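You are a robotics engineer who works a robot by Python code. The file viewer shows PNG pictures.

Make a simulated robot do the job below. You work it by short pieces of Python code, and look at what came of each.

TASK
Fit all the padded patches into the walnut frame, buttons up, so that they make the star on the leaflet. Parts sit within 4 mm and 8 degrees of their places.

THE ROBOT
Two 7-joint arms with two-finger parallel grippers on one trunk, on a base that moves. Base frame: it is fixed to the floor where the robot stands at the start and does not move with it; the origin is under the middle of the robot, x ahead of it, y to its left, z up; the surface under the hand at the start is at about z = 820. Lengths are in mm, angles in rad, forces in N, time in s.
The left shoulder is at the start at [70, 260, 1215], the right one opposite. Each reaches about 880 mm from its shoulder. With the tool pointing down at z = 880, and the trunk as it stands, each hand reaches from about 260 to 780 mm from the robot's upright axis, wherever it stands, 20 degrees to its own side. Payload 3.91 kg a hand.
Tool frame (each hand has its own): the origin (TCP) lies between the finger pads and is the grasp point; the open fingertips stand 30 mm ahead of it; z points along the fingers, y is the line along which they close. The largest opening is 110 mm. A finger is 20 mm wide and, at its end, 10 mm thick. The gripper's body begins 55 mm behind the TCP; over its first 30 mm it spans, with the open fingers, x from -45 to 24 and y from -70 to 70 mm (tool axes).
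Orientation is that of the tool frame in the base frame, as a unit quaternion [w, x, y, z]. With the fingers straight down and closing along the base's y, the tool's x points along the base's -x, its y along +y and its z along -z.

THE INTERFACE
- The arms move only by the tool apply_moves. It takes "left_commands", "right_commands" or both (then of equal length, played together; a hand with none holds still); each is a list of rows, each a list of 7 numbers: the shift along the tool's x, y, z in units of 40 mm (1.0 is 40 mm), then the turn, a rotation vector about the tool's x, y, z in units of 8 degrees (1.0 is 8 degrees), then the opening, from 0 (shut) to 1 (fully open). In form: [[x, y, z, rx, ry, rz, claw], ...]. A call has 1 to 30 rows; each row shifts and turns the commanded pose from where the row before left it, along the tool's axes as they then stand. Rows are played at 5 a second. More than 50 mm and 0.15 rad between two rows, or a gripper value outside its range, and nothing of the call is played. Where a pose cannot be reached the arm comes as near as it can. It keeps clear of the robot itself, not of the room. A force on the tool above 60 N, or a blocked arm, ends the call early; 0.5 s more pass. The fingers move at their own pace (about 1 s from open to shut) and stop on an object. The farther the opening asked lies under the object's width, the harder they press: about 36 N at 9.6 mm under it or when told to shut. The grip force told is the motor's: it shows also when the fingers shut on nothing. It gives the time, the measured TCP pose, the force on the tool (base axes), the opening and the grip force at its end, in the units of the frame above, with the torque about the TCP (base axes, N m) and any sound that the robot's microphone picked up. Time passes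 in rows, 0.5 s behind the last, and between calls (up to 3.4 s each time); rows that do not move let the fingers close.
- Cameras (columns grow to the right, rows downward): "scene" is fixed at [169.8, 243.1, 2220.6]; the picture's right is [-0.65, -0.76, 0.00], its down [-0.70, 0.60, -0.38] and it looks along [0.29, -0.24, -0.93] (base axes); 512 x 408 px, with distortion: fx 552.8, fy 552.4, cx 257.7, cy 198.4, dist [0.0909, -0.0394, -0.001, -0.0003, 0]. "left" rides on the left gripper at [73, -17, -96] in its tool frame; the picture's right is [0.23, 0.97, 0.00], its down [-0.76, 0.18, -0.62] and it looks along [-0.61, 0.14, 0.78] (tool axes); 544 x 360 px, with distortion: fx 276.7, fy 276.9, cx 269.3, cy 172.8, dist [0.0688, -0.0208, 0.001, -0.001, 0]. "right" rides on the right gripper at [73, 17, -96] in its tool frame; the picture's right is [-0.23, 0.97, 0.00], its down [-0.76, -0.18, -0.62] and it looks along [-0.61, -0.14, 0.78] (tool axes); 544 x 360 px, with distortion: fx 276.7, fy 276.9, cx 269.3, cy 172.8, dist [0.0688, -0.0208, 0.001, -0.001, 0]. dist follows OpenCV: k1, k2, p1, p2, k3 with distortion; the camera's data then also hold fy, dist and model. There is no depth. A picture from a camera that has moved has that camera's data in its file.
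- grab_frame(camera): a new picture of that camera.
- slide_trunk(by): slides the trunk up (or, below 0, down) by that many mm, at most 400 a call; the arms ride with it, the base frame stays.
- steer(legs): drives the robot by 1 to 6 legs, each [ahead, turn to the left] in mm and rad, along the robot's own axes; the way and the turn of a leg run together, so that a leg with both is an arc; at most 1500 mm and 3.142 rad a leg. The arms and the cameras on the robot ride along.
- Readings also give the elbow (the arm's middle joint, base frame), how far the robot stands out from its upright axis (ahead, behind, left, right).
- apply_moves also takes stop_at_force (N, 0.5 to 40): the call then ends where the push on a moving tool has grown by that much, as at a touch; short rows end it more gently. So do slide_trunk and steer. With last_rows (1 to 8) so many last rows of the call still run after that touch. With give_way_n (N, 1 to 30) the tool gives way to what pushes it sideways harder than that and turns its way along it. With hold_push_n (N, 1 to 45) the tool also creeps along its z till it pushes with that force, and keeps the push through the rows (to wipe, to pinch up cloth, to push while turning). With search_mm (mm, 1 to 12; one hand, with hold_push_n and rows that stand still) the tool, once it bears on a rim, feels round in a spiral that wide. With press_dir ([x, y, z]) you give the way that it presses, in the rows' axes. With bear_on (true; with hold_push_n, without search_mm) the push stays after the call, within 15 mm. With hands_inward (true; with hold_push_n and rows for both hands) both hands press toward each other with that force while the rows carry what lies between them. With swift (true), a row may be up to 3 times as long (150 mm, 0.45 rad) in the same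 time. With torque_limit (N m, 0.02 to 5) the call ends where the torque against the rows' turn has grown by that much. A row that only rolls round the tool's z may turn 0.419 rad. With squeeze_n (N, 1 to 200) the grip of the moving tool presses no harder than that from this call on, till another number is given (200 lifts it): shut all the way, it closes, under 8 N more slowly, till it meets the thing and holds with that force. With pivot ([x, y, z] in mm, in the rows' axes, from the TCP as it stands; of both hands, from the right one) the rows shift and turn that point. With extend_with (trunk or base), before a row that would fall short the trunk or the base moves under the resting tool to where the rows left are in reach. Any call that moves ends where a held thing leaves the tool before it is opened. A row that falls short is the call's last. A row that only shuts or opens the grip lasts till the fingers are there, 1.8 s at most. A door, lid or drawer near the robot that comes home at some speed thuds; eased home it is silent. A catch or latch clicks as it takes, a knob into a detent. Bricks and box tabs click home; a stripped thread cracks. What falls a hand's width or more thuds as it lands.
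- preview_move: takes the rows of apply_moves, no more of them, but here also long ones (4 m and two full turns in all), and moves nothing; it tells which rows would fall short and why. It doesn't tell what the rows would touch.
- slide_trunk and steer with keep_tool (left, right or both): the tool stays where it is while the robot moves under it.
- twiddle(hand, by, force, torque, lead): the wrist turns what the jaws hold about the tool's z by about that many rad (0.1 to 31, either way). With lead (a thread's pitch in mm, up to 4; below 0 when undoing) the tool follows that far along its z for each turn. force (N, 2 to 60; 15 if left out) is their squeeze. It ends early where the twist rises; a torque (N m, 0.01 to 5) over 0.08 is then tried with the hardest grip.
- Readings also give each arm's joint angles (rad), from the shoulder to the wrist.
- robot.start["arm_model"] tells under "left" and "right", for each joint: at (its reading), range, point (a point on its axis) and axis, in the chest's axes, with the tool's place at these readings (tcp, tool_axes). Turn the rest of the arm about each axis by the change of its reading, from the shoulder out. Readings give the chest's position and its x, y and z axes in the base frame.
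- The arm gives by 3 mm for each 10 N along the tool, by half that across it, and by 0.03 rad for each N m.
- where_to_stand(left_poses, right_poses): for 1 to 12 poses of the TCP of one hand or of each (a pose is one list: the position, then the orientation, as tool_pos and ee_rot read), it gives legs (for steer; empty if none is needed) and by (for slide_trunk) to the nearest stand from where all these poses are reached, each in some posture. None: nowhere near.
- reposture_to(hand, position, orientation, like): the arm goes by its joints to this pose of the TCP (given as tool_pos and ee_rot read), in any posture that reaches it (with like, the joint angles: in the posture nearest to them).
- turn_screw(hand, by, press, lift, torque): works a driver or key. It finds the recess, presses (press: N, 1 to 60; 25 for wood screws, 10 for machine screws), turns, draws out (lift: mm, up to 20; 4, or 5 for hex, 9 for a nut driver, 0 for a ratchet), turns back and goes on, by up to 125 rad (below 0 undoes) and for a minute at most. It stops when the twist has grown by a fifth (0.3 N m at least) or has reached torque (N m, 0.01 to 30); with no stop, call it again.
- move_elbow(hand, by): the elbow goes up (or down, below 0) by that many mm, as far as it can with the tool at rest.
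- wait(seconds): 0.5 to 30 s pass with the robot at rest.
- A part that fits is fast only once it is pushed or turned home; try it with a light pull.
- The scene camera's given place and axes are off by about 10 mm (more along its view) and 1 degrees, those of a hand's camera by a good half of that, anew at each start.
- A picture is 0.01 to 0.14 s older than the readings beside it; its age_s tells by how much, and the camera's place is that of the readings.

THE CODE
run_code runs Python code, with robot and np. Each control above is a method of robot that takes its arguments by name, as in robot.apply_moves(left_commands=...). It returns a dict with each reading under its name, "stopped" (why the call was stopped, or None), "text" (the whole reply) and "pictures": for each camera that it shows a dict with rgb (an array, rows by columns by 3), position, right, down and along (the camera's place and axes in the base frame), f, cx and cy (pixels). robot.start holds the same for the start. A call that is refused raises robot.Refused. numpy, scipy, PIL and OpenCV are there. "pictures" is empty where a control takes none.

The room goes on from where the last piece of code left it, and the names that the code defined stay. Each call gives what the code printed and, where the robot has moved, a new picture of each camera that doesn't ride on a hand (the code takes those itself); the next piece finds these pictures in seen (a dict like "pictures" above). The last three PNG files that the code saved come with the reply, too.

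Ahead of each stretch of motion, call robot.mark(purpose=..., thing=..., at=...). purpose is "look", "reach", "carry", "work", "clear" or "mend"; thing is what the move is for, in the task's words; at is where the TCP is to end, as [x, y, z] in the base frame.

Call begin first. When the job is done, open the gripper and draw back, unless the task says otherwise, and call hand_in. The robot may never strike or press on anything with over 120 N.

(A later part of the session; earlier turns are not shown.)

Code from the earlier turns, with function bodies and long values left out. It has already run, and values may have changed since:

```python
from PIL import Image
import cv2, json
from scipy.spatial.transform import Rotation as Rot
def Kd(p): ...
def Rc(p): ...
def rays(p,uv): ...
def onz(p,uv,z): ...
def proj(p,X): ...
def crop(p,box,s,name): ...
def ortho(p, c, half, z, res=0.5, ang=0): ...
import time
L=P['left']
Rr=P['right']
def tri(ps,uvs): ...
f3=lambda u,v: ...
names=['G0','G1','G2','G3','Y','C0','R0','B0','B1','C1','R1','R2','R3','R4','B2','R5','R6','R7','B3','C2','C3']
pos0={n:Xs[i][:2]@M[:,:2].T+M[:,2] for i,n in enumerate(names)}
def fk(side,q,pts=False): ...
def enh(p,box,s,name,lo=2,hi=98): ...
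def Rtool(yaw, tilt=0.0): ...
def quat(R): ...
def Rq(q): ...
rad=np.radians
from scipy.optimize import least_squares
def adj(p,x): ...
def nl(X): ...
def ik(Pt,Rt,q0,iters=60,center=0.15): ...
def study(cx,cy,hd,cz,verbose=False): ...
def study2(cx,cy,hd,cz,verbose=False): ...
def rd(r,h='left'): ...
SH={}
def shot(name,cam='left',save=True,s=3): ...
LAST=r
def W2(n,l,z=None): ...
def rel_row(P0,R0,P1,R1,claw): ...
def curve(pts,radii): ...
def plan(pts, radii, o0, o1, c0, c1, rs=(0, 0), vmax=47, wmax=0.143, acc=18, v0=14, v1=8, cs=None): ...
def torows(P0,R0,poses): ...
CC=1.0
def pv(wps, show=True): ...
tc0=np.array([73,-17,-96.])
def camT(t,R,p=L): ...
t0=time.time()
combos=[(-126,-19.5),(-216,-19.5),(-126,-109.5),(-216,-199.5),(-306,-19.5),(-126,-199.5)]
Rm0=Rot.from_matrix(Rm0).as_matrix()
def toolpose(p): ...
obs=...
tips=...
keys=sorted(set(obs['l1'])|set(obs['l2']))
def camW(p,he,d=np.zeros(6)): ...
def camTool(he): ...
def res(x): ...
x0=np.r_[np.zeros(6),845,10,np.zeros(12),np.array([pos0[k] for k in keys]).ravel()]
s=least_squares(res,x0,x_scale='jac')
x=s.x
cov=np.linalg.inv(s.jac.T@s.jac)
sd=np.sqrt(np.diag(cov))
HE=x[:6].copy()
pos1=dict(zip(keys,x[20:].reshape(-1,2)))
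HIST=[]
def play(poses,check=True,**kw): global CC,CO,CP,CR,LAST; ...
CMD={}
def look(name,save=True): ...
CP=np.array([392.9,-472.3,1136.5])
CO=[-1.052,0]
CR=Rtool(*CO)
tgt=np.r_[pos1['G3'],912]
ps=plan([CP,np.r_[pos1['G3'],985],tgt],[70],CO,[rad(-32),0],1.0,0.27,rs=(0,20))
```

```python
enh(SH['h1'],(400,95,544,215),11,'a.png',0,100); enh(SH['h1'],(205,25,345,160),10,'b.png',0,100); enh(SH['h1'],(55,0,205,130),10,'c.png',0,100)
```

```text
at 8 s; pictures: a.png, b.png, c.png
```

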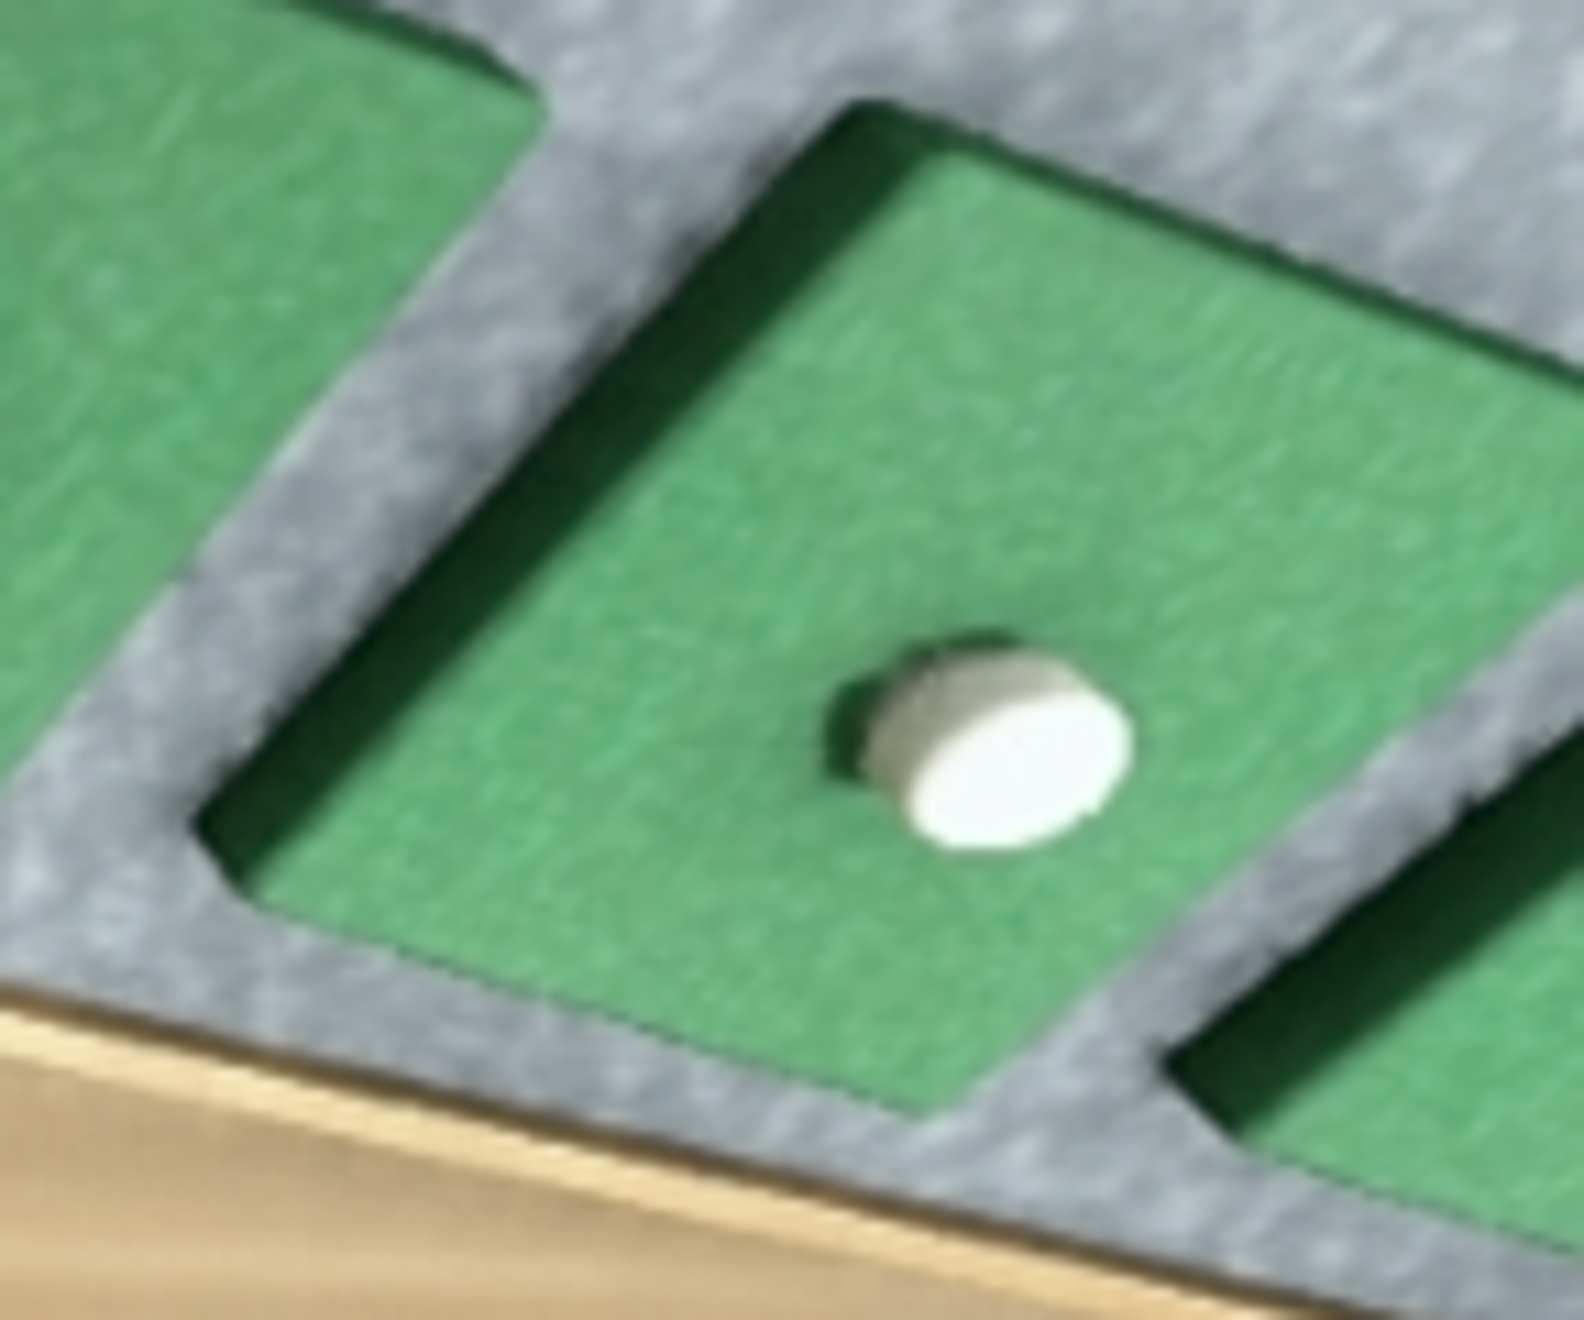

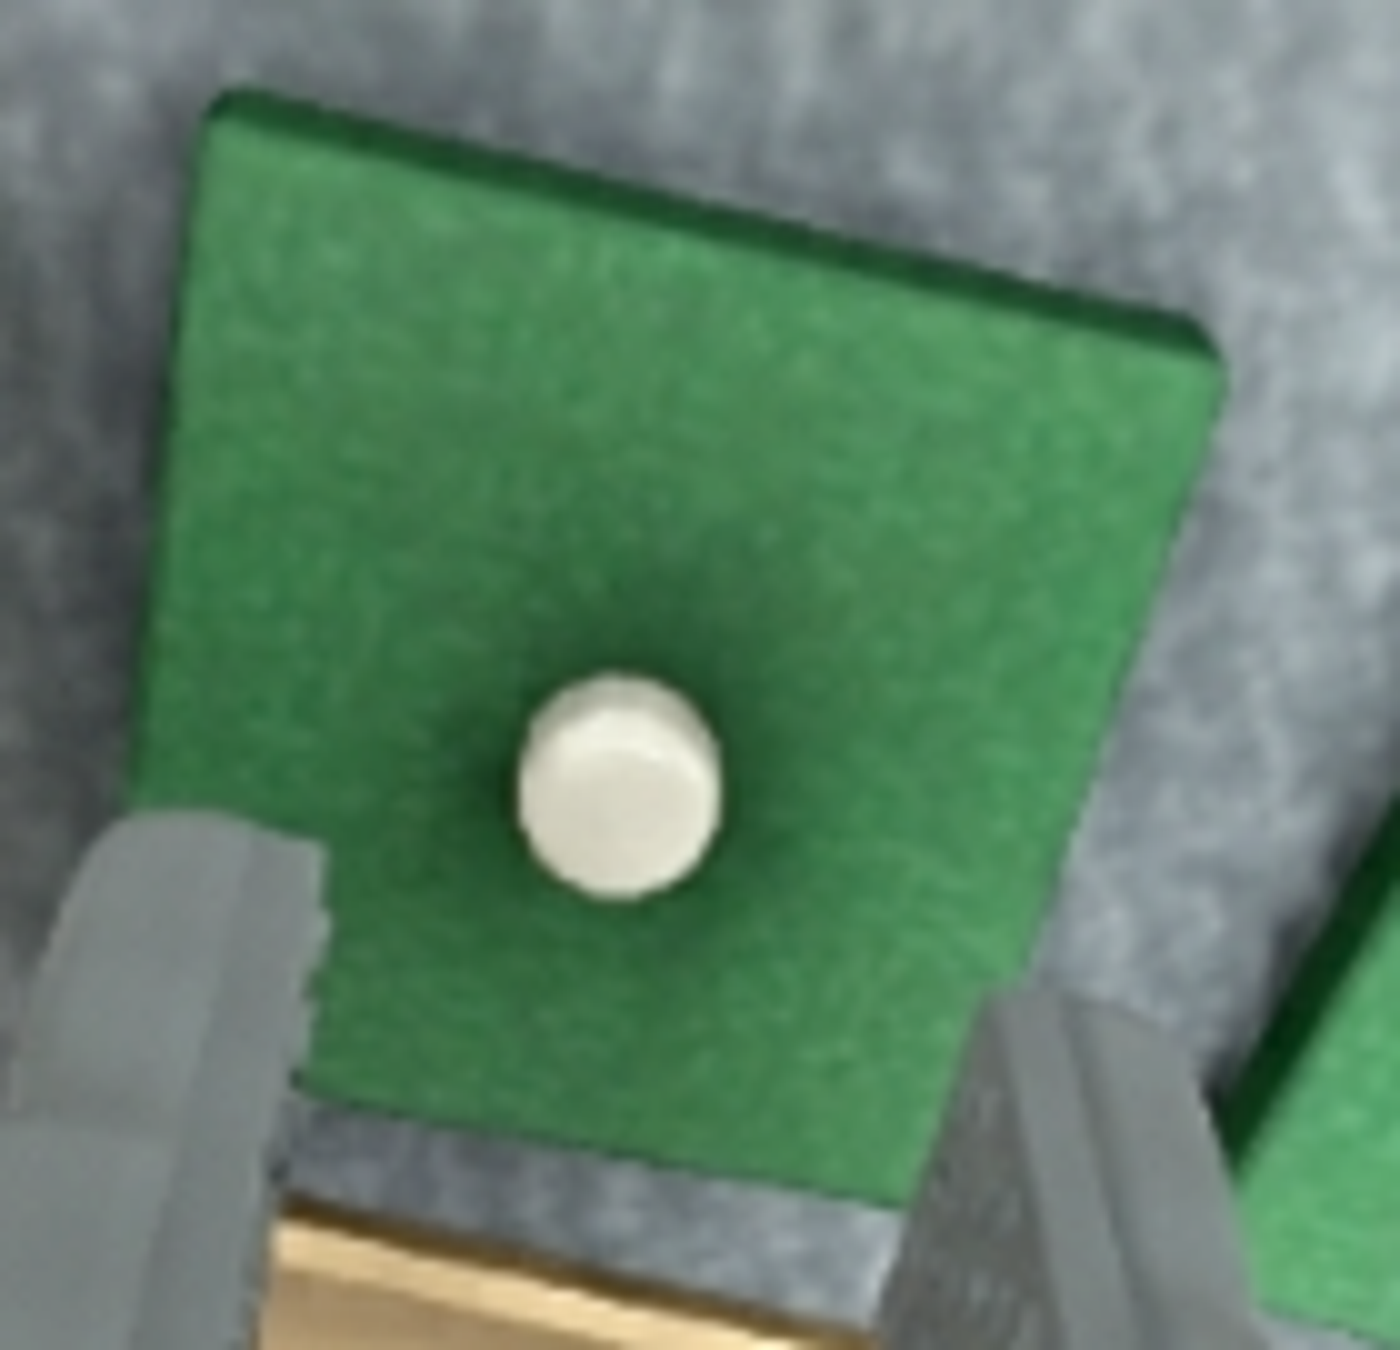

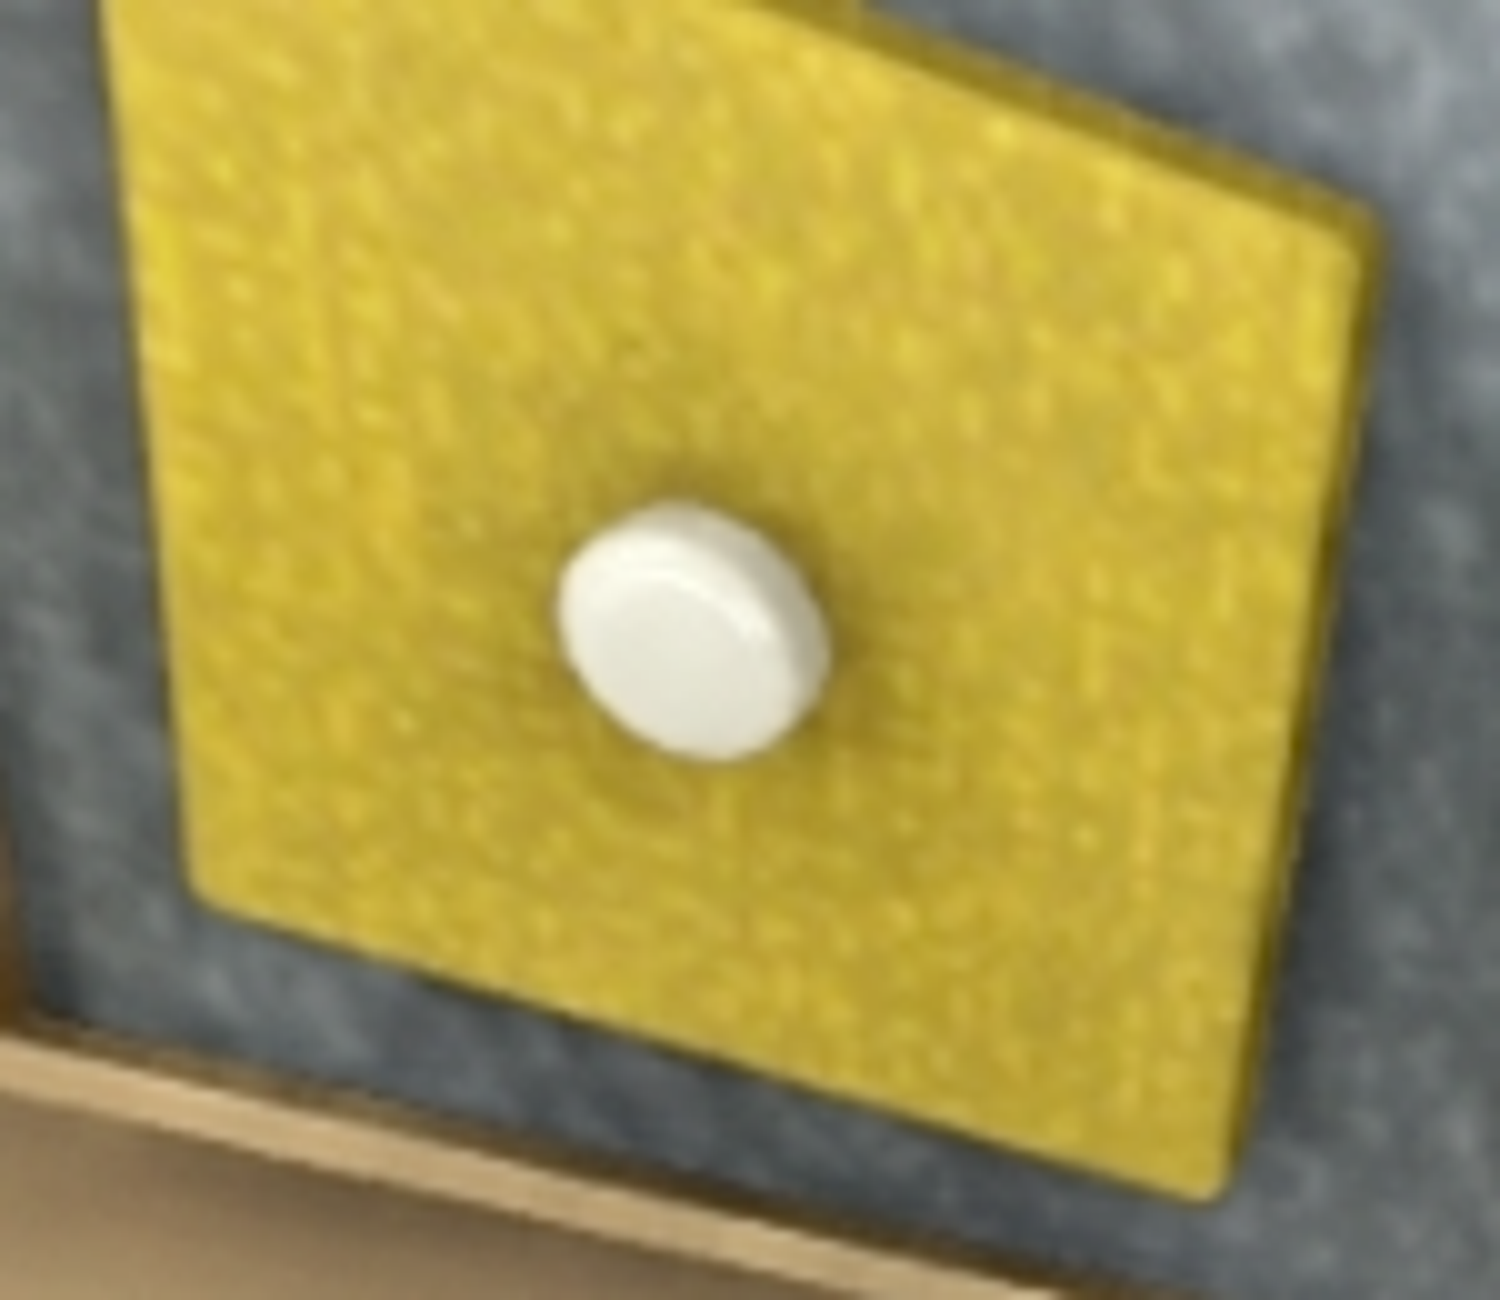

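```python
from scipy.ndimage import map_coordinates, gaussian_filter1d
import copy
# ---- parameters (all arrays) ----
PAR={'he':HE.copy(),'sq':np.array([58.5]),'H':np.array([28.7]),'bo':np.array([0.]),'t':np.array([10.]),'ztray':np.array([822.5]),'br':np.array([6.5]),'bh':np.array([10.]),'bt':np.array([5.]),
     'fr':np.array([649.6,308.5,rad(-19.6)]),'fi':np.array([91.]),'fo':np.array([108.5]),'fz':np.array([837.]),'ff':np.array([826.])}
RHO=0.8
def cam_of(view,par): return camW(SH[view],par['he'],par.get('d:'+view,np.zeros(6)))
def fproj(c,X):
    R=np.array([c['right'],c['down'],c['along']]); Xc=(np.asarray(X)-c['position'])@R.T
    x=Xc[:,0]/Xc[:,2]; y=Xc[:,1]/Xc[:,2]; k1,k2,p1,p2,k3=c['dist']; r2=x*x+y*y; f=1+k1*r2+k2*r2*r2
    return np.c_[c['f']*(x*f+2*p1*x*y+p2*(r2+2*x*x))+c['cx'],c['fy']*(y*f+p1*(r2+2*y*y)+2*p2*x*y)+c['cy']]
def poly(kind,par,ins=0.):
    if kind=='sq':
        a=par['sq'][0]/2-ins; return np.array([[a,a],[-a,a],[-a,-a],[a,-a]])
    H=par['H'][0]; b=par['bo'][0]; xa=2*H/3-ins*2**.5-b; xh=-H/3+ins-b; w=xa-xh
    return np.array([[xa,0],[xh,w],[xh,-w]])
kind=lambda n:'sq' if n[0] in 'GY' else 'tri'
def Rz(a): c,s=np.cos(a),np.sin(a); return np.array([[c,-s,0],[s,c,0],[0,0,1.]])
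def view_tool(view,par):
    P_,R_=toolpose(SH[view]); d=par.get('d:'+view,np.zeros(6)); return P_+d[:3],Rot.from_rotvec(d[3:]).as_matrix()@R_
FL_=np.diag([-1.,1,-1])
def objT(key,view,par):
    # key: 'T:name' in tray, 'F:name' in frame (frame coordinates), 'H:name' held (hand coordinates: x away from camera, z up), 'fr'
    if key=='fr':
        f=par['fr']; return np.array([f[0],f[1],0]),Rz(f[2])
    v=par[key]
    if key[0]=='T': return np.array([v[0],v[1],par['ztray'][0]]),Rz(v[2])
    if key[0]=='F':
        f=par['fr']; return np.array([f[0],f[1],par['ff'][0]])+Rz(f[2])@np.array([v[0],v[1],0]),Rz(f[2]+v[2])
    P_,R_=view_tool(view,par); Rh=R_@FL_
    Rl=Rot.from_rotvec([v[4],v[5],0]).as_matrix()@Rz(v[2]); piv=np.array([0,0,par['t'][0]])
    return P_+Rh@(np.array([v[0],v[1],v[3]])-Rl@piv),Rh@Rl   # v[3]: height of the patch top relative to the TCP
def pts3(key,S_,view,par,c):
    # S_: rows (type, edge index, fraction); 0 top silhouette, 1 bottom silhouette, 2 top inner edge, 3 button silhouette(top), 4 button silhouette(bottom)
    o,R=objT(key,view,par); cl=R.T@(c['position']-o); ty=S_[:,0].astype(int); ei=S_[:,1].astype(int); fr=S_[:,2]
    if key=='fr':
        # 0 inner top, 1 inner floor, 2 outer top
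        h=np.where(ty==2,par['fo'][0],par['fi'][0]); z=np.where(ty==1,par['ff'][0],par['fz'][0])
        a=ei*np.pi/2; nx,ny=np.cos(a),np.sin(a); u=(2*fr-1)*90
        X=np.c_[nx*h-ny*u,ny*h+nx*u,z]; T=np.c_[-ny,nx,0*nx]
        return X@R.T+o,T@R.T
    pg=poly(kind(key[2:]),par,RHO); n=len(pg); t=par['t'][0]
    e=np.minimum(ei,n-1); A=pg[e]; B=pg[(e+1)%n]; xy=A+(B-A)*fr[:,None]; T=(B-A)/np.linalg.norm(B-A,axis=1)[:,None]
    z=np.where(ty==1,RHO,t-RHO); isb=ty>=3; rb=par['br'][0]-RHO; an=fr*2*np.pi
    xy[isb]=(np.c_[np.cos(an),np.sin(an)]*rb)[isb]; T[isb]=np.c_[-np.sin(an),np.cos(an)][isb]
    z=np.where(ty==3,t+par['bh'][0]-RHO,z); z=np.where(ty==4,t+par['bh'][0]-par['bt'][0]+RHO,z)
    X=np.c_[xy,z]; T=np.c_[T,0*z]; N=np.c_[T[:,1],-T[:,0],0*z]
    m=np.cross(T,X-cl); m/=np.linalg.norm(m,axis=1)[:,None]; m*=np.sign((m*N).sum(1))[:,None]
    m[ty==2]=(N*0.7+np.array([0,0,0.7]))[ty==2]
    return (X+RHO*m)@R.T+o,T@R.T
def prism(pg,z0,z1,o,R):
    n=len(pg); T=np.roll(pg,-1,0)-pg; N=np.c_[T[:,1],-T[:,0]]; N/=np.linalg.norm(N,axis=1)[:,None]
    A=np.r_[np.c_[N,np.zeros(n)],[[0,0,1],[0,0,-1]]]; b=np.r_[(N*pg).sum(1),z1,-z0]
    Aw=A@R.T; return Aw,b+Aw@o
def box(x0,x1,y0,y1): return np.array([[x1,y1],[x0,y1],[x0,y0],[x1,y0]],float)
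def hits(X,cpos,pr):
    A,b=pr; d=cpos-X; den=d@A.T; num=b-X@A.T
    with np.errstate(divide='ignore',invalid='ignore'): tt=num/den
    lo=np.where(den<0,tt,0).max(1).clip(0); hi=np.where(den>0,tt,1).min(1).clip(max=1)
    return lo<hi
VIEW={}  # view -> dict(keys, opening)
def occluders(view,par):
    O=[]; an=np.arange(10)*np.pi/5; circ=np.c_[np.cos(an),np.sin(an)]
    for k in VIEW[view]['keys']:
        o,R=objT(k,view,par); t=par['t'][0]
        if k=='fr':
            fi,fo=par['fi'][0],par['fo'][0]
            for j in range(4): O.append((k+'rail',prism(box(fi+0.3,fo-0.3,-fo,fo),815,par['fz'][0]-0.3,o,R@Rz(j*np.pi/2))))
            continue
        mg=-2.0 if k[0]=='H' else 0.3
        O.append((k,prism(poly(kind(k[2:]),par,mg),0,t-mg,o,R)))
        O.append((k+'b',prism(circ*(par['br'][0]+2.2),t+0.3,t+par['bh'][0]+1,o,R)))
    P_,R_=view_tool(view,par); w=VIEW[view]['open']/2
    for s_ in (1,-1):
        y0,y1=sorted([s_*(w-1.5),s_*(w+12)]); O.append(('f',prism(box(-12,12,y0,y1),-60,31.5,P_,R_)))
        y0,y1=sorted([s_*(w-1.5),s_*(w+17)]); O.append(('f',prism(box(-12.5,12.5,y0,y1),-60,6,P_,R_)))
    return O
def samples(key,view,par,c,O,step=2.0):
    o,R=objT(key,view,par); cl=R.T@(c['position']-o); S_=[]
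    if key=='fr':
        for e in range(4):
            a=e*np.pi/2; d=cl[0]*np.cos(a)+cl[1]*np.sin(a)
            for f in np.linspace(0.02,0.98,60):
                S_.append((0,e,f)); S_.append((2,e,f))
                if d<par['fi'][0]-35: S_.append((1,e,f))
    else:
        pg=poly(kind(key[2:]),par); n=len(pg); dist=np.linalg.norm(cl); 
        for e in range(n):
            A,B=pg[e],pg[(e+1)%n]; Ln=np.linalg.norm(B-A); T=(B-A)/Ln; N=np.array([T[1],-T[0]]); d=(cl[:2]-A)@N
            wpx=d*par['t'][0]/dist*c['f']/dist
            for u in np.arange(3.5,Ln-3.4,max(step,dist/c['f']*2)):
                if d<=0: S_.append((0,e,u/Ln))
                else:
                    if key[0]!='F' or VIEW[view].get('fbot',True): S_.append((1,e,u/Ln))
                    if wpx>3.5: S_.append((2,e,u/Ln))
        if key[2]!='C':
            for f in np.arange(20)/20:
                d=cl[0]*np.cos(2*np.pi*f)+cl[1]*np.sin(2*np.pi*f)-par['br'][0]
                S_.append((3 if d<0 else 4,0,f))
    S_=np.array(S_,float); X,T=pts3(key,S_,view,par,c)
    ok=((X-c['position'])@c['along']>0.55*np.linalg.norm(X-c['position'],axis=1)); uv=fproj(c,X)
    ok&=(uv[:,0]>6)&(uv[:,0]<537)&(uv[:,1]>6)&(uv[:,1]<216+uv[:,0]*0.125)
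    for nme,pr in O:
        h=hits(X,c['position'],pr)
        if nme==key: continue
        if nme==key+'b': h&=S_[:,0]<3
        ok&=~h
    return S_[ok]
def chan(rgb,col):
    a=rgb.astype(float)+6; s_=a.sum(-1); r,g,b=a[...,0]/s_,a[...,1]/s_,a[...,2]/s_
    return {'G':g-(r+b)/2,'R':r-(g+b)/2,'B':b-(r+g)/2,'Y':(r+g)/2-b,'C':r-b}[col]
def measure(view,par,win=3.0,keys=None):
    c=cam_of(view,par); O=occluders(view,par); rgb=SH[view]['rgb'].astype(float); out=[]
    g=np.arange(-win-2,win+2.01,0.25)
    for key in keys or VIEW[view]['keys']:
        S_=samples(key,view,par,c,O)
        if len(S_)<4: continue
        X,T=pts3(key,S_,view,par,c); uv=fproj(c,X); tv=fproj(c,X+T*0.5)-uv; tv/=np.linalg.norm(tv,axis=1)[:,None]; nv=np.c_[tv[:,1],-tv[:,0]]
        o,R=objT(key,view,par); N=np.cross(T,R[:,2]); nv*=np.sign(((fproj(c,X+N*0.5)-uv)*nv).sum(1))[:,None]  # outward
        pr=0
        for dt in (-1,0,1):
            w=np.where((S_[:,0]>=3),0.4,1.0)[:,None,None]
            Q=uv[:,None]+g[None,:,None]*nv[:,None]+dt*w*tv[:,None]
            pr=pr+np.stack([map_coordinates(rgb[...,k],[Q[...,1],Q[...,0]],order=1,mode='nearest') for k in range(3)],-1)/3
        lum=pr@np.array([.3,.55,.15]); ty=S_[:,0]
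        dl=gaussian_filter1d(lum,2.5,axis=1,order=1)*4; dv=gaussian_filter1d(pr,2.5,axis=1,order=1)*4
        if key=='fr':
            sc=np.where((ty==2)[:,None],np.abs(dl),-dl)
            cl=R.T@(c['position']-o); d=cl[0]*np.cos(S_[:,1]*np.pi/2)+cl[1]*np.sin(S_[:,1]*np.pi/2)
            sc=np.where(((ty==0)&(d<par['fi'][0]-35))[:,None],dl*3,sc)   # top of a visible inner wall: dark wall, lighter top
            bad=((ty==0)&(d<par['fi'][0])&(d>=par['fi'][0]-35))|((ty==2)&(d>par['fo'][0])); sc[bad]=0
        else:
            col=key[2]; dc=-gaussian_filter1d(chan(pr,col),2.5,axis=1,order=1)*4
            mag=np.linalg.norm(dv,axis=-1)/1.7
            sil=np.where(dc>0.002,mag,0) if col!='C' else mag
            sc=np.where((ty==2)[:,None],-dl,sil); sc=np.where((ty>=3)[:,None],-dl,sc)
        sc=sc*(np.abs(g)<=win)*np.exp(-0.5*(g/(win*1.0))**2)[None]**0 
        i=sc.argmax(1).clip(1,len(g)-2); ii=np.arange(len(i)); y0,y1,y2=sc[ii,i-1],sc[ii,i],sc[ii,i+1]
        off=g[i]+0.25*0.5*(y0-y2)/np.minimum(y0-2*y1+y2,-1e-9); ok=(y1>4)&(y0>0)&(y2>0)
        if ok.sum()>=4: out.append((view,key,S_[ok],(uv+off[:,None]*nv)[ok],nv[ok]))
    return out
def resid(M,par):
    cs={}; out=[]
    for view,key,S_,uv,nv in M:
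        if view not in cs: cs[view]=cam_of(view,par)
        X,_=pts3(key,S_,view,par,cs[view]); out.append(((fproj(cs[view],X)-uv)*nv).sum(1))
    return out
def solve(M,par,free,extra=None,sig=0.6):
    # free: name -> (prior mean, prior sd)
    ks=list(free); idx=np.cumsum([0]+[len(par[k]) for k in ks]); x0=np.concatenate([par[k] for k in ks])
    mu=np.concatenate([np.array(free[k][0],float)*np.ones(len(par[k])) for k in ks]); sd=np.concatenate([np.array(free[k][1],float)*np.ones(len(par[k])) for k in ks])
    def un(x):
        p=dict(par)
        for k,a,b in zip(ks,idx[:-1],idx[1:]): p[k]=x[a:b]
        return p
    x=x0.copy(); st=np.minimum(sd*1e-2,1e-3)
    dep=[[j for j,m in enumerate(M) if (k==m[1] if k[:2] in('T:','F:','H:') else k[2:]==m[0] if k[:2]=='d:' else True)] for k in ks]
    of=np.cumsum([0]+[len(m[2]) for m in M])
    for it in range(4):
        rl=resid(M,un(x)); r=np.concatenate(rl); J=np.zeros((len(r),len(x)))
        ex=extra(un(x)) if extra else np.zeros(0); Je=np.zeros((len(ex),len(x)))
        for q,(a,b) in enumerate(zip(idx[:-1],idx[1:])):
            for j in range(a,b):
                y=x.copy(); y[j]+=st[j]; pp=un(y)
                for m,rr in zip(dep[q],resid([M[m] for m in dep[q]],pp)): J[of[m]:of[m+1],j]=(rr-rl[m])/st[j]
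                if extra: Je[:,j]=(extra(pp)-ex)/st[j]
        dx=np.zeros(len(x))
        for k_ in range(6):
            w=1/(1+((r+J@dx)/(0.5 if (it or k_>1) else 2))**2)/sig**2
            A=(J*w[:,None]).T@J+np.diag(1/sd**2)+Je.T@Je; dx=-np.linalg.solve(A,(J*w[:,None]).T@r+(x-mu)/sd**2+Je.T@ex)
        x=x+dx
        if np.abs(J@dx).max()<0.02: break
    p=un(x); r=np.concatenate(resid(M,p)); sdv=np.sqrt(np.diag(np.linalg.inv(A)))
    return p,{k:sdv[a:b] for k,a,b in zip(ks,idx[:-1],idx[1:])},np.median(np.abs(r))*1.48
def overlay(view,par,name,M=None,boxx=(0,0,544,250),s=3):
    c=cam_of(view,par); O=occluders(view,par)
    im=np.array(Image.fromarray(SH[view]['rgb']).crop(boxx).resize(((boxx[2]-boxx[0])*s,(boxx[3]-boxx[1])*s),Image.BICUBIC))
    f=lambda p:(int(round(((p[0]-boxx[0]+.5)*s-.5)*8)),int(round(((p[1]-boxx[1]+.5)*s-.5)*8)))
    for key in VIEW[view]['keys']:
        S_=samples(key,view,par,c,O)
        if len(S_):
            for p in fproj(c,pts3(key,S_,view,par,c)[0]): cv2.circle(im,f(p),12,(255,0,255),-1,cv2.LINE_AA,3)
    for m in M or []:
        if m[0]==view:
            for p in m[3]: cv2.circle(im,f(p),8,(0,255,255),-1,cv2.LINE_AA,3)
    Image.fromarray(im).save(name)
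dm=np.mean([pos1[k]-pos0[k] for k in pos1],0)
ang0={'G3':-32,'Y':-39,'G2':-39,'G1':-40,'G0':-37,'R0':-31,'C0':-37,'B0':-39,'B1':-37,'C1':-34,'R1':-37,'R2':-39,'R4':-39}
for k in names: PAR['T:'+k]=np.r_[pos1.get(k,pos0[k]+dm),rad(ang0.get(k,-36))]
TK=['T:'+k for k in names]
VIEW['l1']=dict(keys=TK,open=110); VIEW['l2']=dict(keys=TK,open=110); VIEW['h1']=dict(keys=TK,open=30); VIEW['l0']=dict(keys=['fr'],open=110)
for v in VIEW: PAR['d:'+v]=np.zeros(6)
M=measure('h1',PAR,5)+measure('l1',PAR)
overlay('h1',PAR,'a.png',M); overlay('l1',PAR,'b.png',M)
```

```text
at 8 s; pictures: a.png, b.png
```

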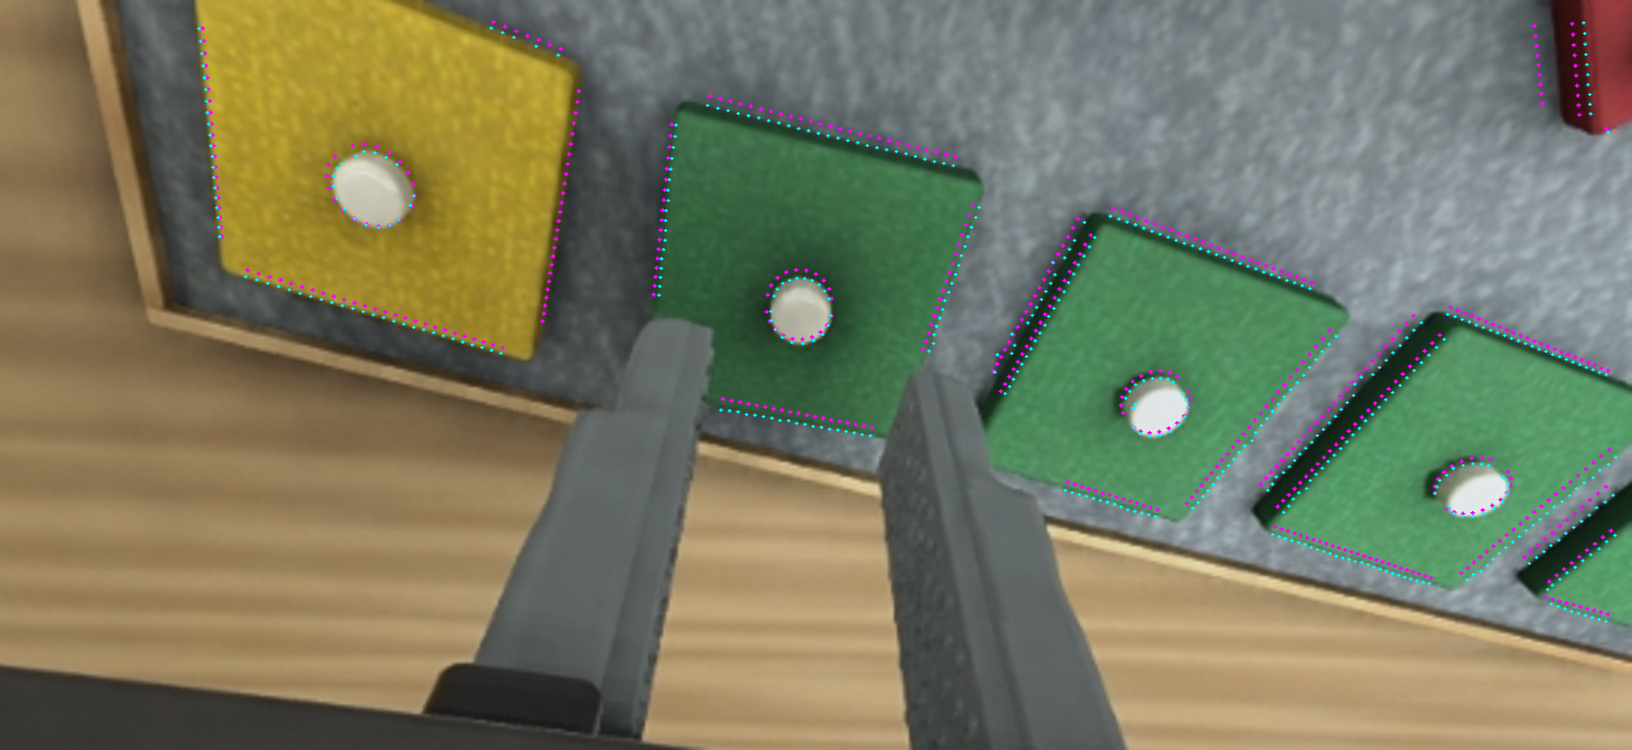

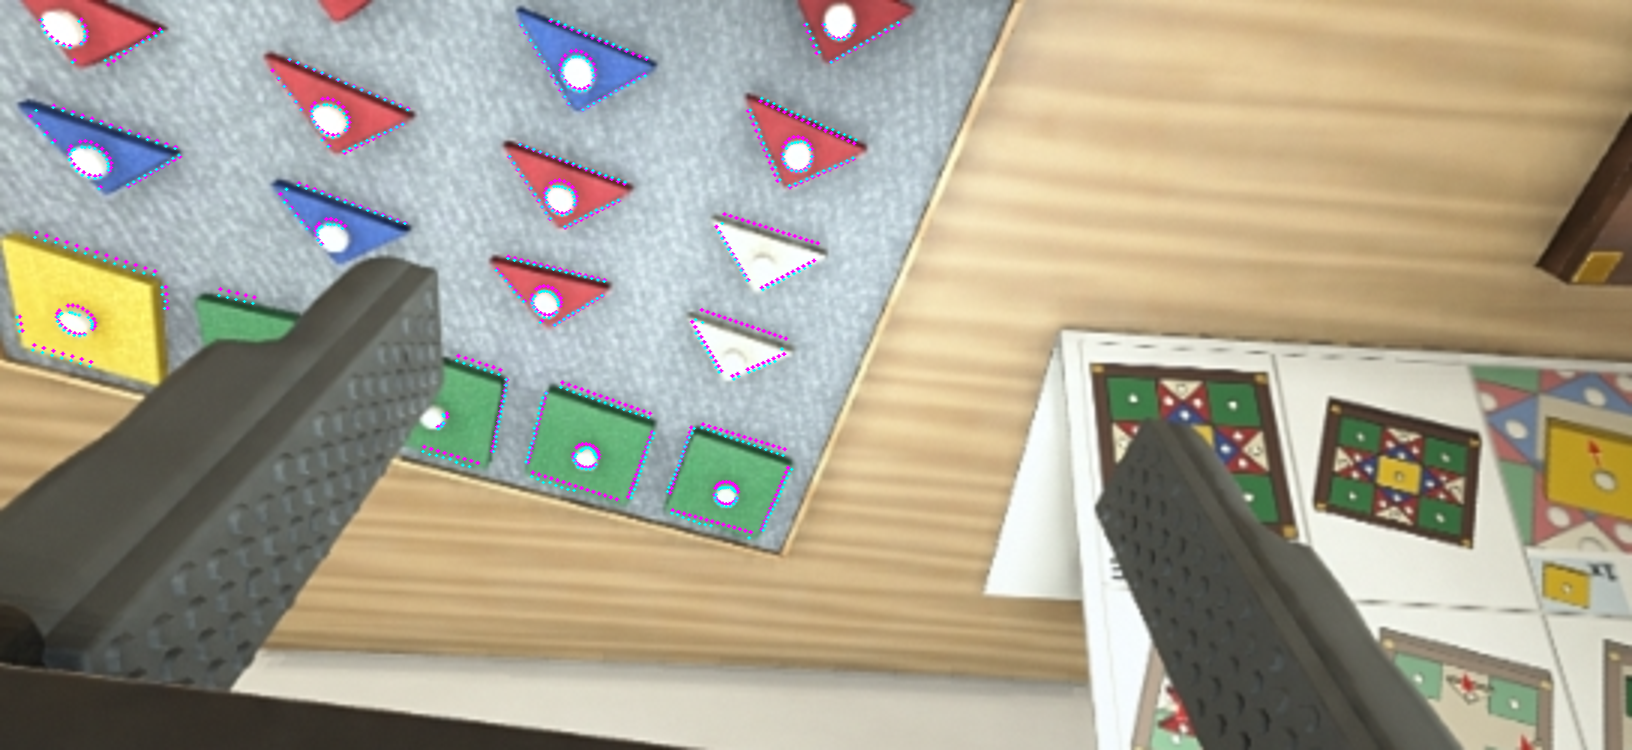

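```python
np.set_printoptions(precision=2,suppress=True,linewidth=170)
PAR['tw']=np.array([9.4])
tips30=np.array([(205+328/10-.5,25+848/10-.5),(205+985/10-.5,25+990/10-.5)])
def extra_tips(p):
    w=p['tw'][0]; c=camTool(p['he'])
    return np.r_[((fproj(c,np.array([[w,-55,30],[-w,-55,30],[w,55,30],[-w,55,30.]]))-tips)/0.7).ravel()]
DSD=[1,1,1,.002,.002,.002]
def bundle(views,wins=(4,2.5,2),more={}):
    global PAR
    for win in wins:
        M=sum([measure(v,PAR,win) for v in views],[])
        free={'he':(0,[8,8,8,.012,.012,.012]),'sq':(59,2),'H':(29,2),'bo':(0,1),'t':(10,2),'ztray':(823,5),'br':(6.5,1),'bh':(10,3),'bt':(5,2),'tw':(9.7,0.5)}
        for v in views: free['d:'+v]=(0,DSD)
        for k in set(m[1] for m in M):
            if k=='fr': free.update({'fr':(PAR['fr'],[10,10,.1]),'fi':(91,4),'fo':(108,4),'fz':(837,5),'ff':(826,5)})
            elif k[0]=='H': free[k]=(PAR[k],[3,3,.1,3,.03,.03])
            else: free[k]=(PAR[k],[5,5,.15])
        free.update(more)
        PAR,SD,rms=solve(M,PAR,free,extra_tips)
    print('rms',rms,'n',sum(len(m[2]) for m in M))
    for k in free:
        if k[:2]!='T:':
            v,s_=PAR[k].copy(),SD[k].copy()
            if k=='he' or k[:2]=='d:': v[3:]*=1000; s_[3:]*=1000
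            if k=='fr' or k[:2] in('F:','H:'): v[2]*=57.296; s_[2]*=57.296
            if k[:2]=='H:': v[4:]*=57.296; s_[4:]*=57.296
            print(k,v,'+-',s_)
    return M
t0=time.time()
M=bundle(['l1','l2','h1'],(5,3,2,2)); print(time.time()-t0, extra_tips(PAR))
w=PAR['tw'][0]; print(fproj(camTool(PAR['he']),np.array([[w,-15,30],[w,15,30.]]))-tips30)
for k in names: print(k,PAR['T:'+k][:2],np.degrees(PAR['T:'+k][2]).round(1),end='; ')
overlay('h1',PAR,'a.png',M); overlay('l2',PAR,'b.png',M,(270,0,544,140),6)
```

```text
rms 0.16774035053440706 n 1670
he [-6.27  3.4   9.92  1.46  1.68  6.13] +- [0.34 0.33 0.38 1.5  1.98 2.44]
sq [59.15] +- [0.18]
H [29.1] +- [0.14]
bo [2.33] +- [0.1]
t [8.71] +- [0.11]
ztray [824.81] +- [1.16]
br [5.76] +- [0.06]
bh [9.17] +- [0.15]
bt [5.78] +- [0.27]
tw [9.44] +- [0.17]
d:l1 [-0.27  0.66 -1.01  1.32  0.69 -1.17] +- [0.8  0.8  0.76 1.53 1.65 1.3 ]
d:l2 [ 0.98 -0.14  0.82 -1.64 -0.52  0.86] +- [0.73 0.75 0.75 1.6  1.58 1.28]
d:h1 [-0.73 -0.5   0.12  0.05  0.65 -0.07] +- [0.67 0.66 0.75 1.52 1.62 1.31]
5.5091094970703125 [-0.07 -0.1   0.11  0.29 -0.4  -0.22  0.24  0.11]
[[ 1.22 -0.03]
 [-0.8  -1.02]]
G0 [ 714.68 -252.47] -39.3; G1 [ 668.16 -317.14] -39.6; G2 [ 621.65 -381.92] -38.7; G3 [ 575.1  -446.73] -32.0; Y [ 528.17 -511.8 ] -39.0; C0 [ 641.27 -217.28] -36.7; R0 [ 580.86 -294.69] -30.7; B0 [ 526.1  -370.87] -38.2; B1 [ 471.25 -447.3 ] -37.0; C1 [ 594.01 -192.48] -34.3; R1 [ 538.72 -264.4 ] -36.5; R2 [ 483.96 -340.62] -40.0; R3 [ 429.06 -416.97] -41.9; R4 [ 551.27 -157.79] -38.5; B2 [ 496.54 -234.01] -36.6; R5 [ 440.74 -308.96] -36.0; R6 [ 385.76 -385.46] -36.0; R7 [ 509.23 -127.52] -34.4; B3 [ 453.7  -202.41] -36.0; C2 [ 399.5  -279.19] -36.0; C3 [ 344.64 -355.33] -36.0;
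at 8 s; pictures: a.png, b.png
```

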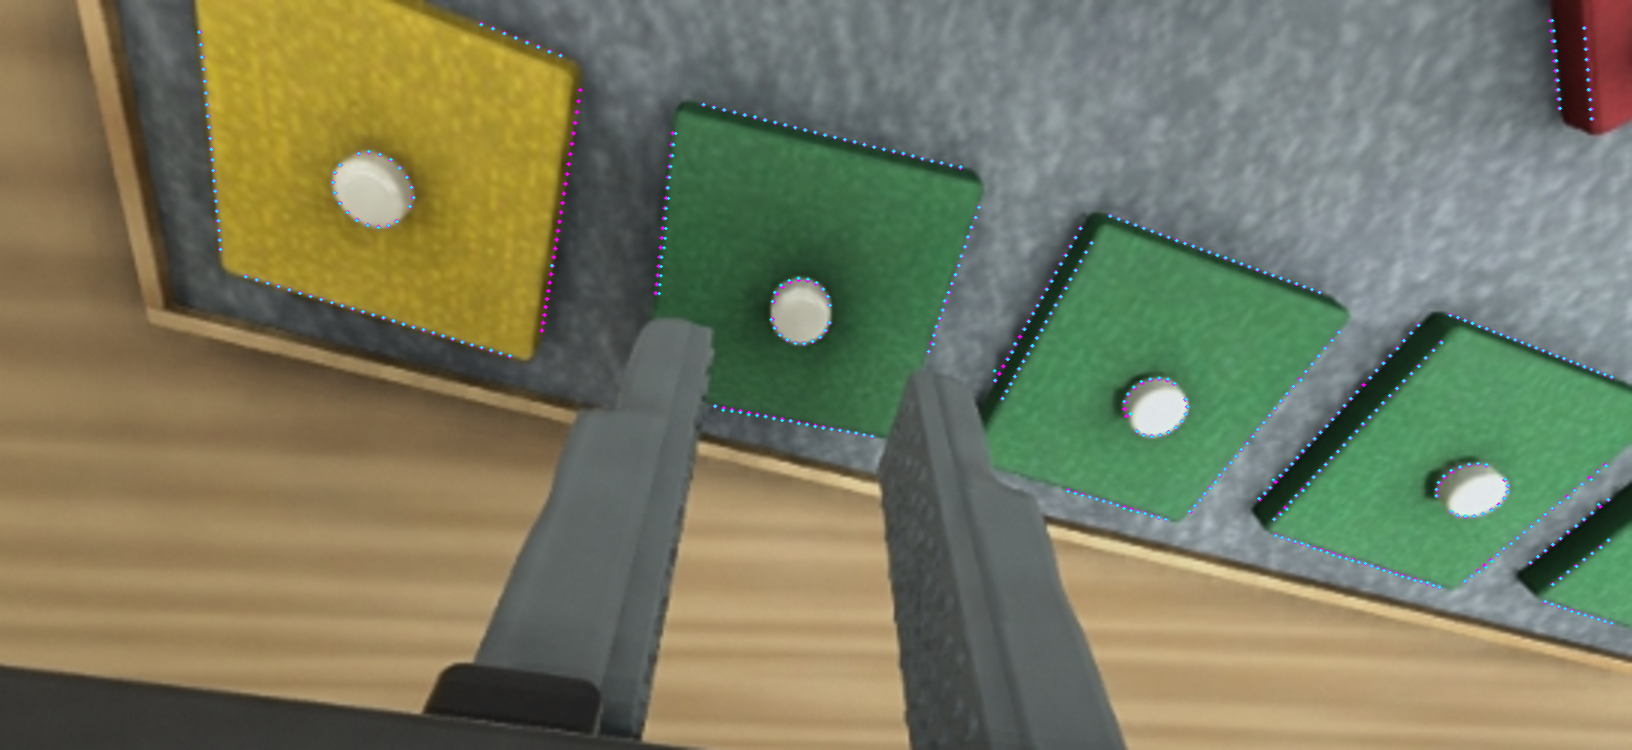

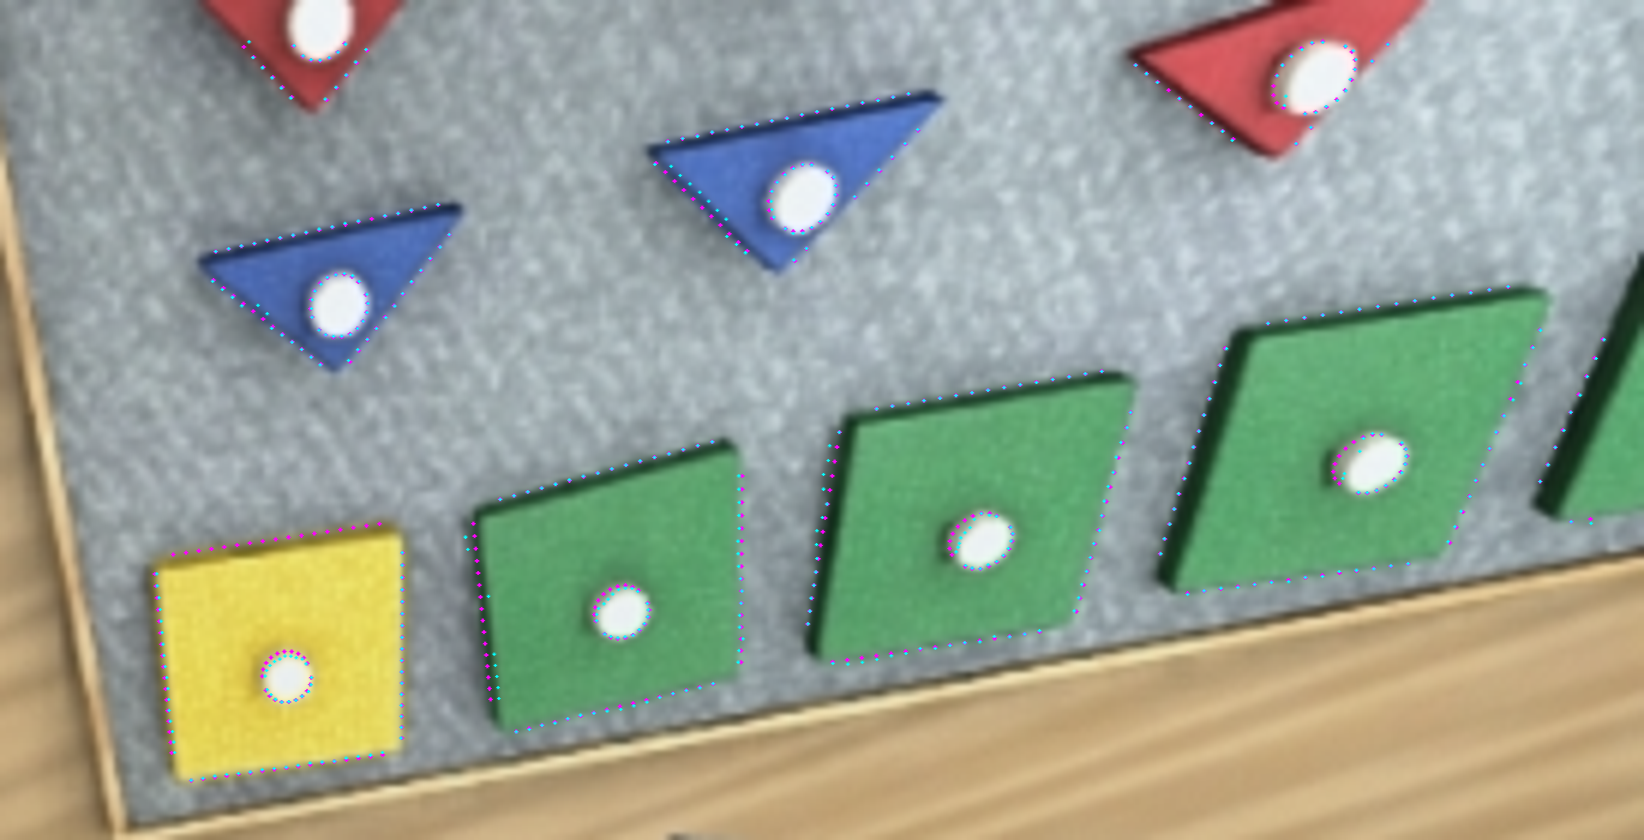

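```python
OPEN=22/110
def yaw_of(R): return np.arctan2(-R[1,0],-R[0,0])
def wrap(a,per=2*np.pi): return (a+per/2)%per-per/2
def offs(view):
    P_,R_=view_tool(view,PAR); return P_-CMD[view][0], wrap(yaw_of(R_)-yaw_of(CMD[view][1]))
d,dy=offs('h1'); print(d,np.degrees(dy))
v=PAR['T:G3']; tgt=np.r_[v[:2],PAR['ztray'][0]+PAR['t'][0]+32.0]-d
r=play(plan([CP,np.r_[tgt[:2],tgt[2]+22],tgt],[12],CO,[v[2]-dy,0],CC,OPEN,rs=(0,15)))
look('g1',False); VIEW['g1']=dict(keys=TK,open=22); PAR['d:g1']=np.zeros(6)
M=bundle(['l1','l2','h1','g1'],(4,2.5,2))
overlay('g1',PAR,'a.png',M)
P_,R_=view_tool('g1',PAR); o,R=objT('T:G3','g1',PAR); print('patch top in tool',R_.T@(o+[0,0,PAR['t'][0]]-P_),offs('g1'))
cr=camT(np.array([73,17,-96.]),Rq(robot.start['right_ee_rot']).T@Rc(Rr),Rr)
print('body corners',onz(cr,[f3(105,852),f3(1462,655)],-55))
```

```text
[-2.42  0.56 -0.91] -0.06035426856567762
t 8.9 rows 3 stop None cmd [ 577.52 -447.29  866.43] err [-0.02  0.09  2.07] rot_err(mrad) [-1.1  -3.85 -3.97] F [-1.2, -0.5, 2.9] open 22.2 grip 0.3 q [1.611, 0.464, -2.04, 1.148, -1.168, 0.211, 2.782]
g1 cam-cmd [-0.76 -0.34  0.18] [ 1.37 -1.91 -2.61]
rms 0.18162507274814435 n 2088
he [-6.45  3.49  9.81  2.16  3.24  6.05] +- [0.31 0.3  0.38 1.2  1.63 2.36]
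sq [59.2] +- [0.16]
H [29.16] +- [0.13]
bo [2.39] +- [0.1]
t [8.54] +- [0.08]
ztray [824.88] +- [0.93]
br [5.78] +- [0.05]
bh [9.19] +- [0.11]
bt [5.97] +- [0.2]
tw [9.44] +- [0.17]
d:l1 [-0.09  0.8  -1.13  1.21  0.17 -1.36] +- [0.78 0.76 0.72 1.46 1.59 1.22]
d:l2 [ 1.11 -0.21  0.93 -1.85 -0.71  1.16] +- [0.68 0.71 0.71 1.54 1.53 1.17]
d:h1 [-0.94 -0.23  0.06 -0.33 -0.35 -0.07] +- [0.55 0.54 0.58 1.36 1.47 1.12]
d:g1 [-0.07 -0.35  0.06  0.55  1.88  0.06] +- [0.56 0.55 0.63 1.31 1.49 1.14]
patch top in tool [ 2.36  0.22 33.24] (array([-0.83, -0.69,  0.24]), np.float64(-0.0025547160312728856))
body corners [[ 19.34 -58.25 -55.  ]
 [ 18.85  51.4  -55.  ]]
at 9 s; pictures: scene, a.png
```

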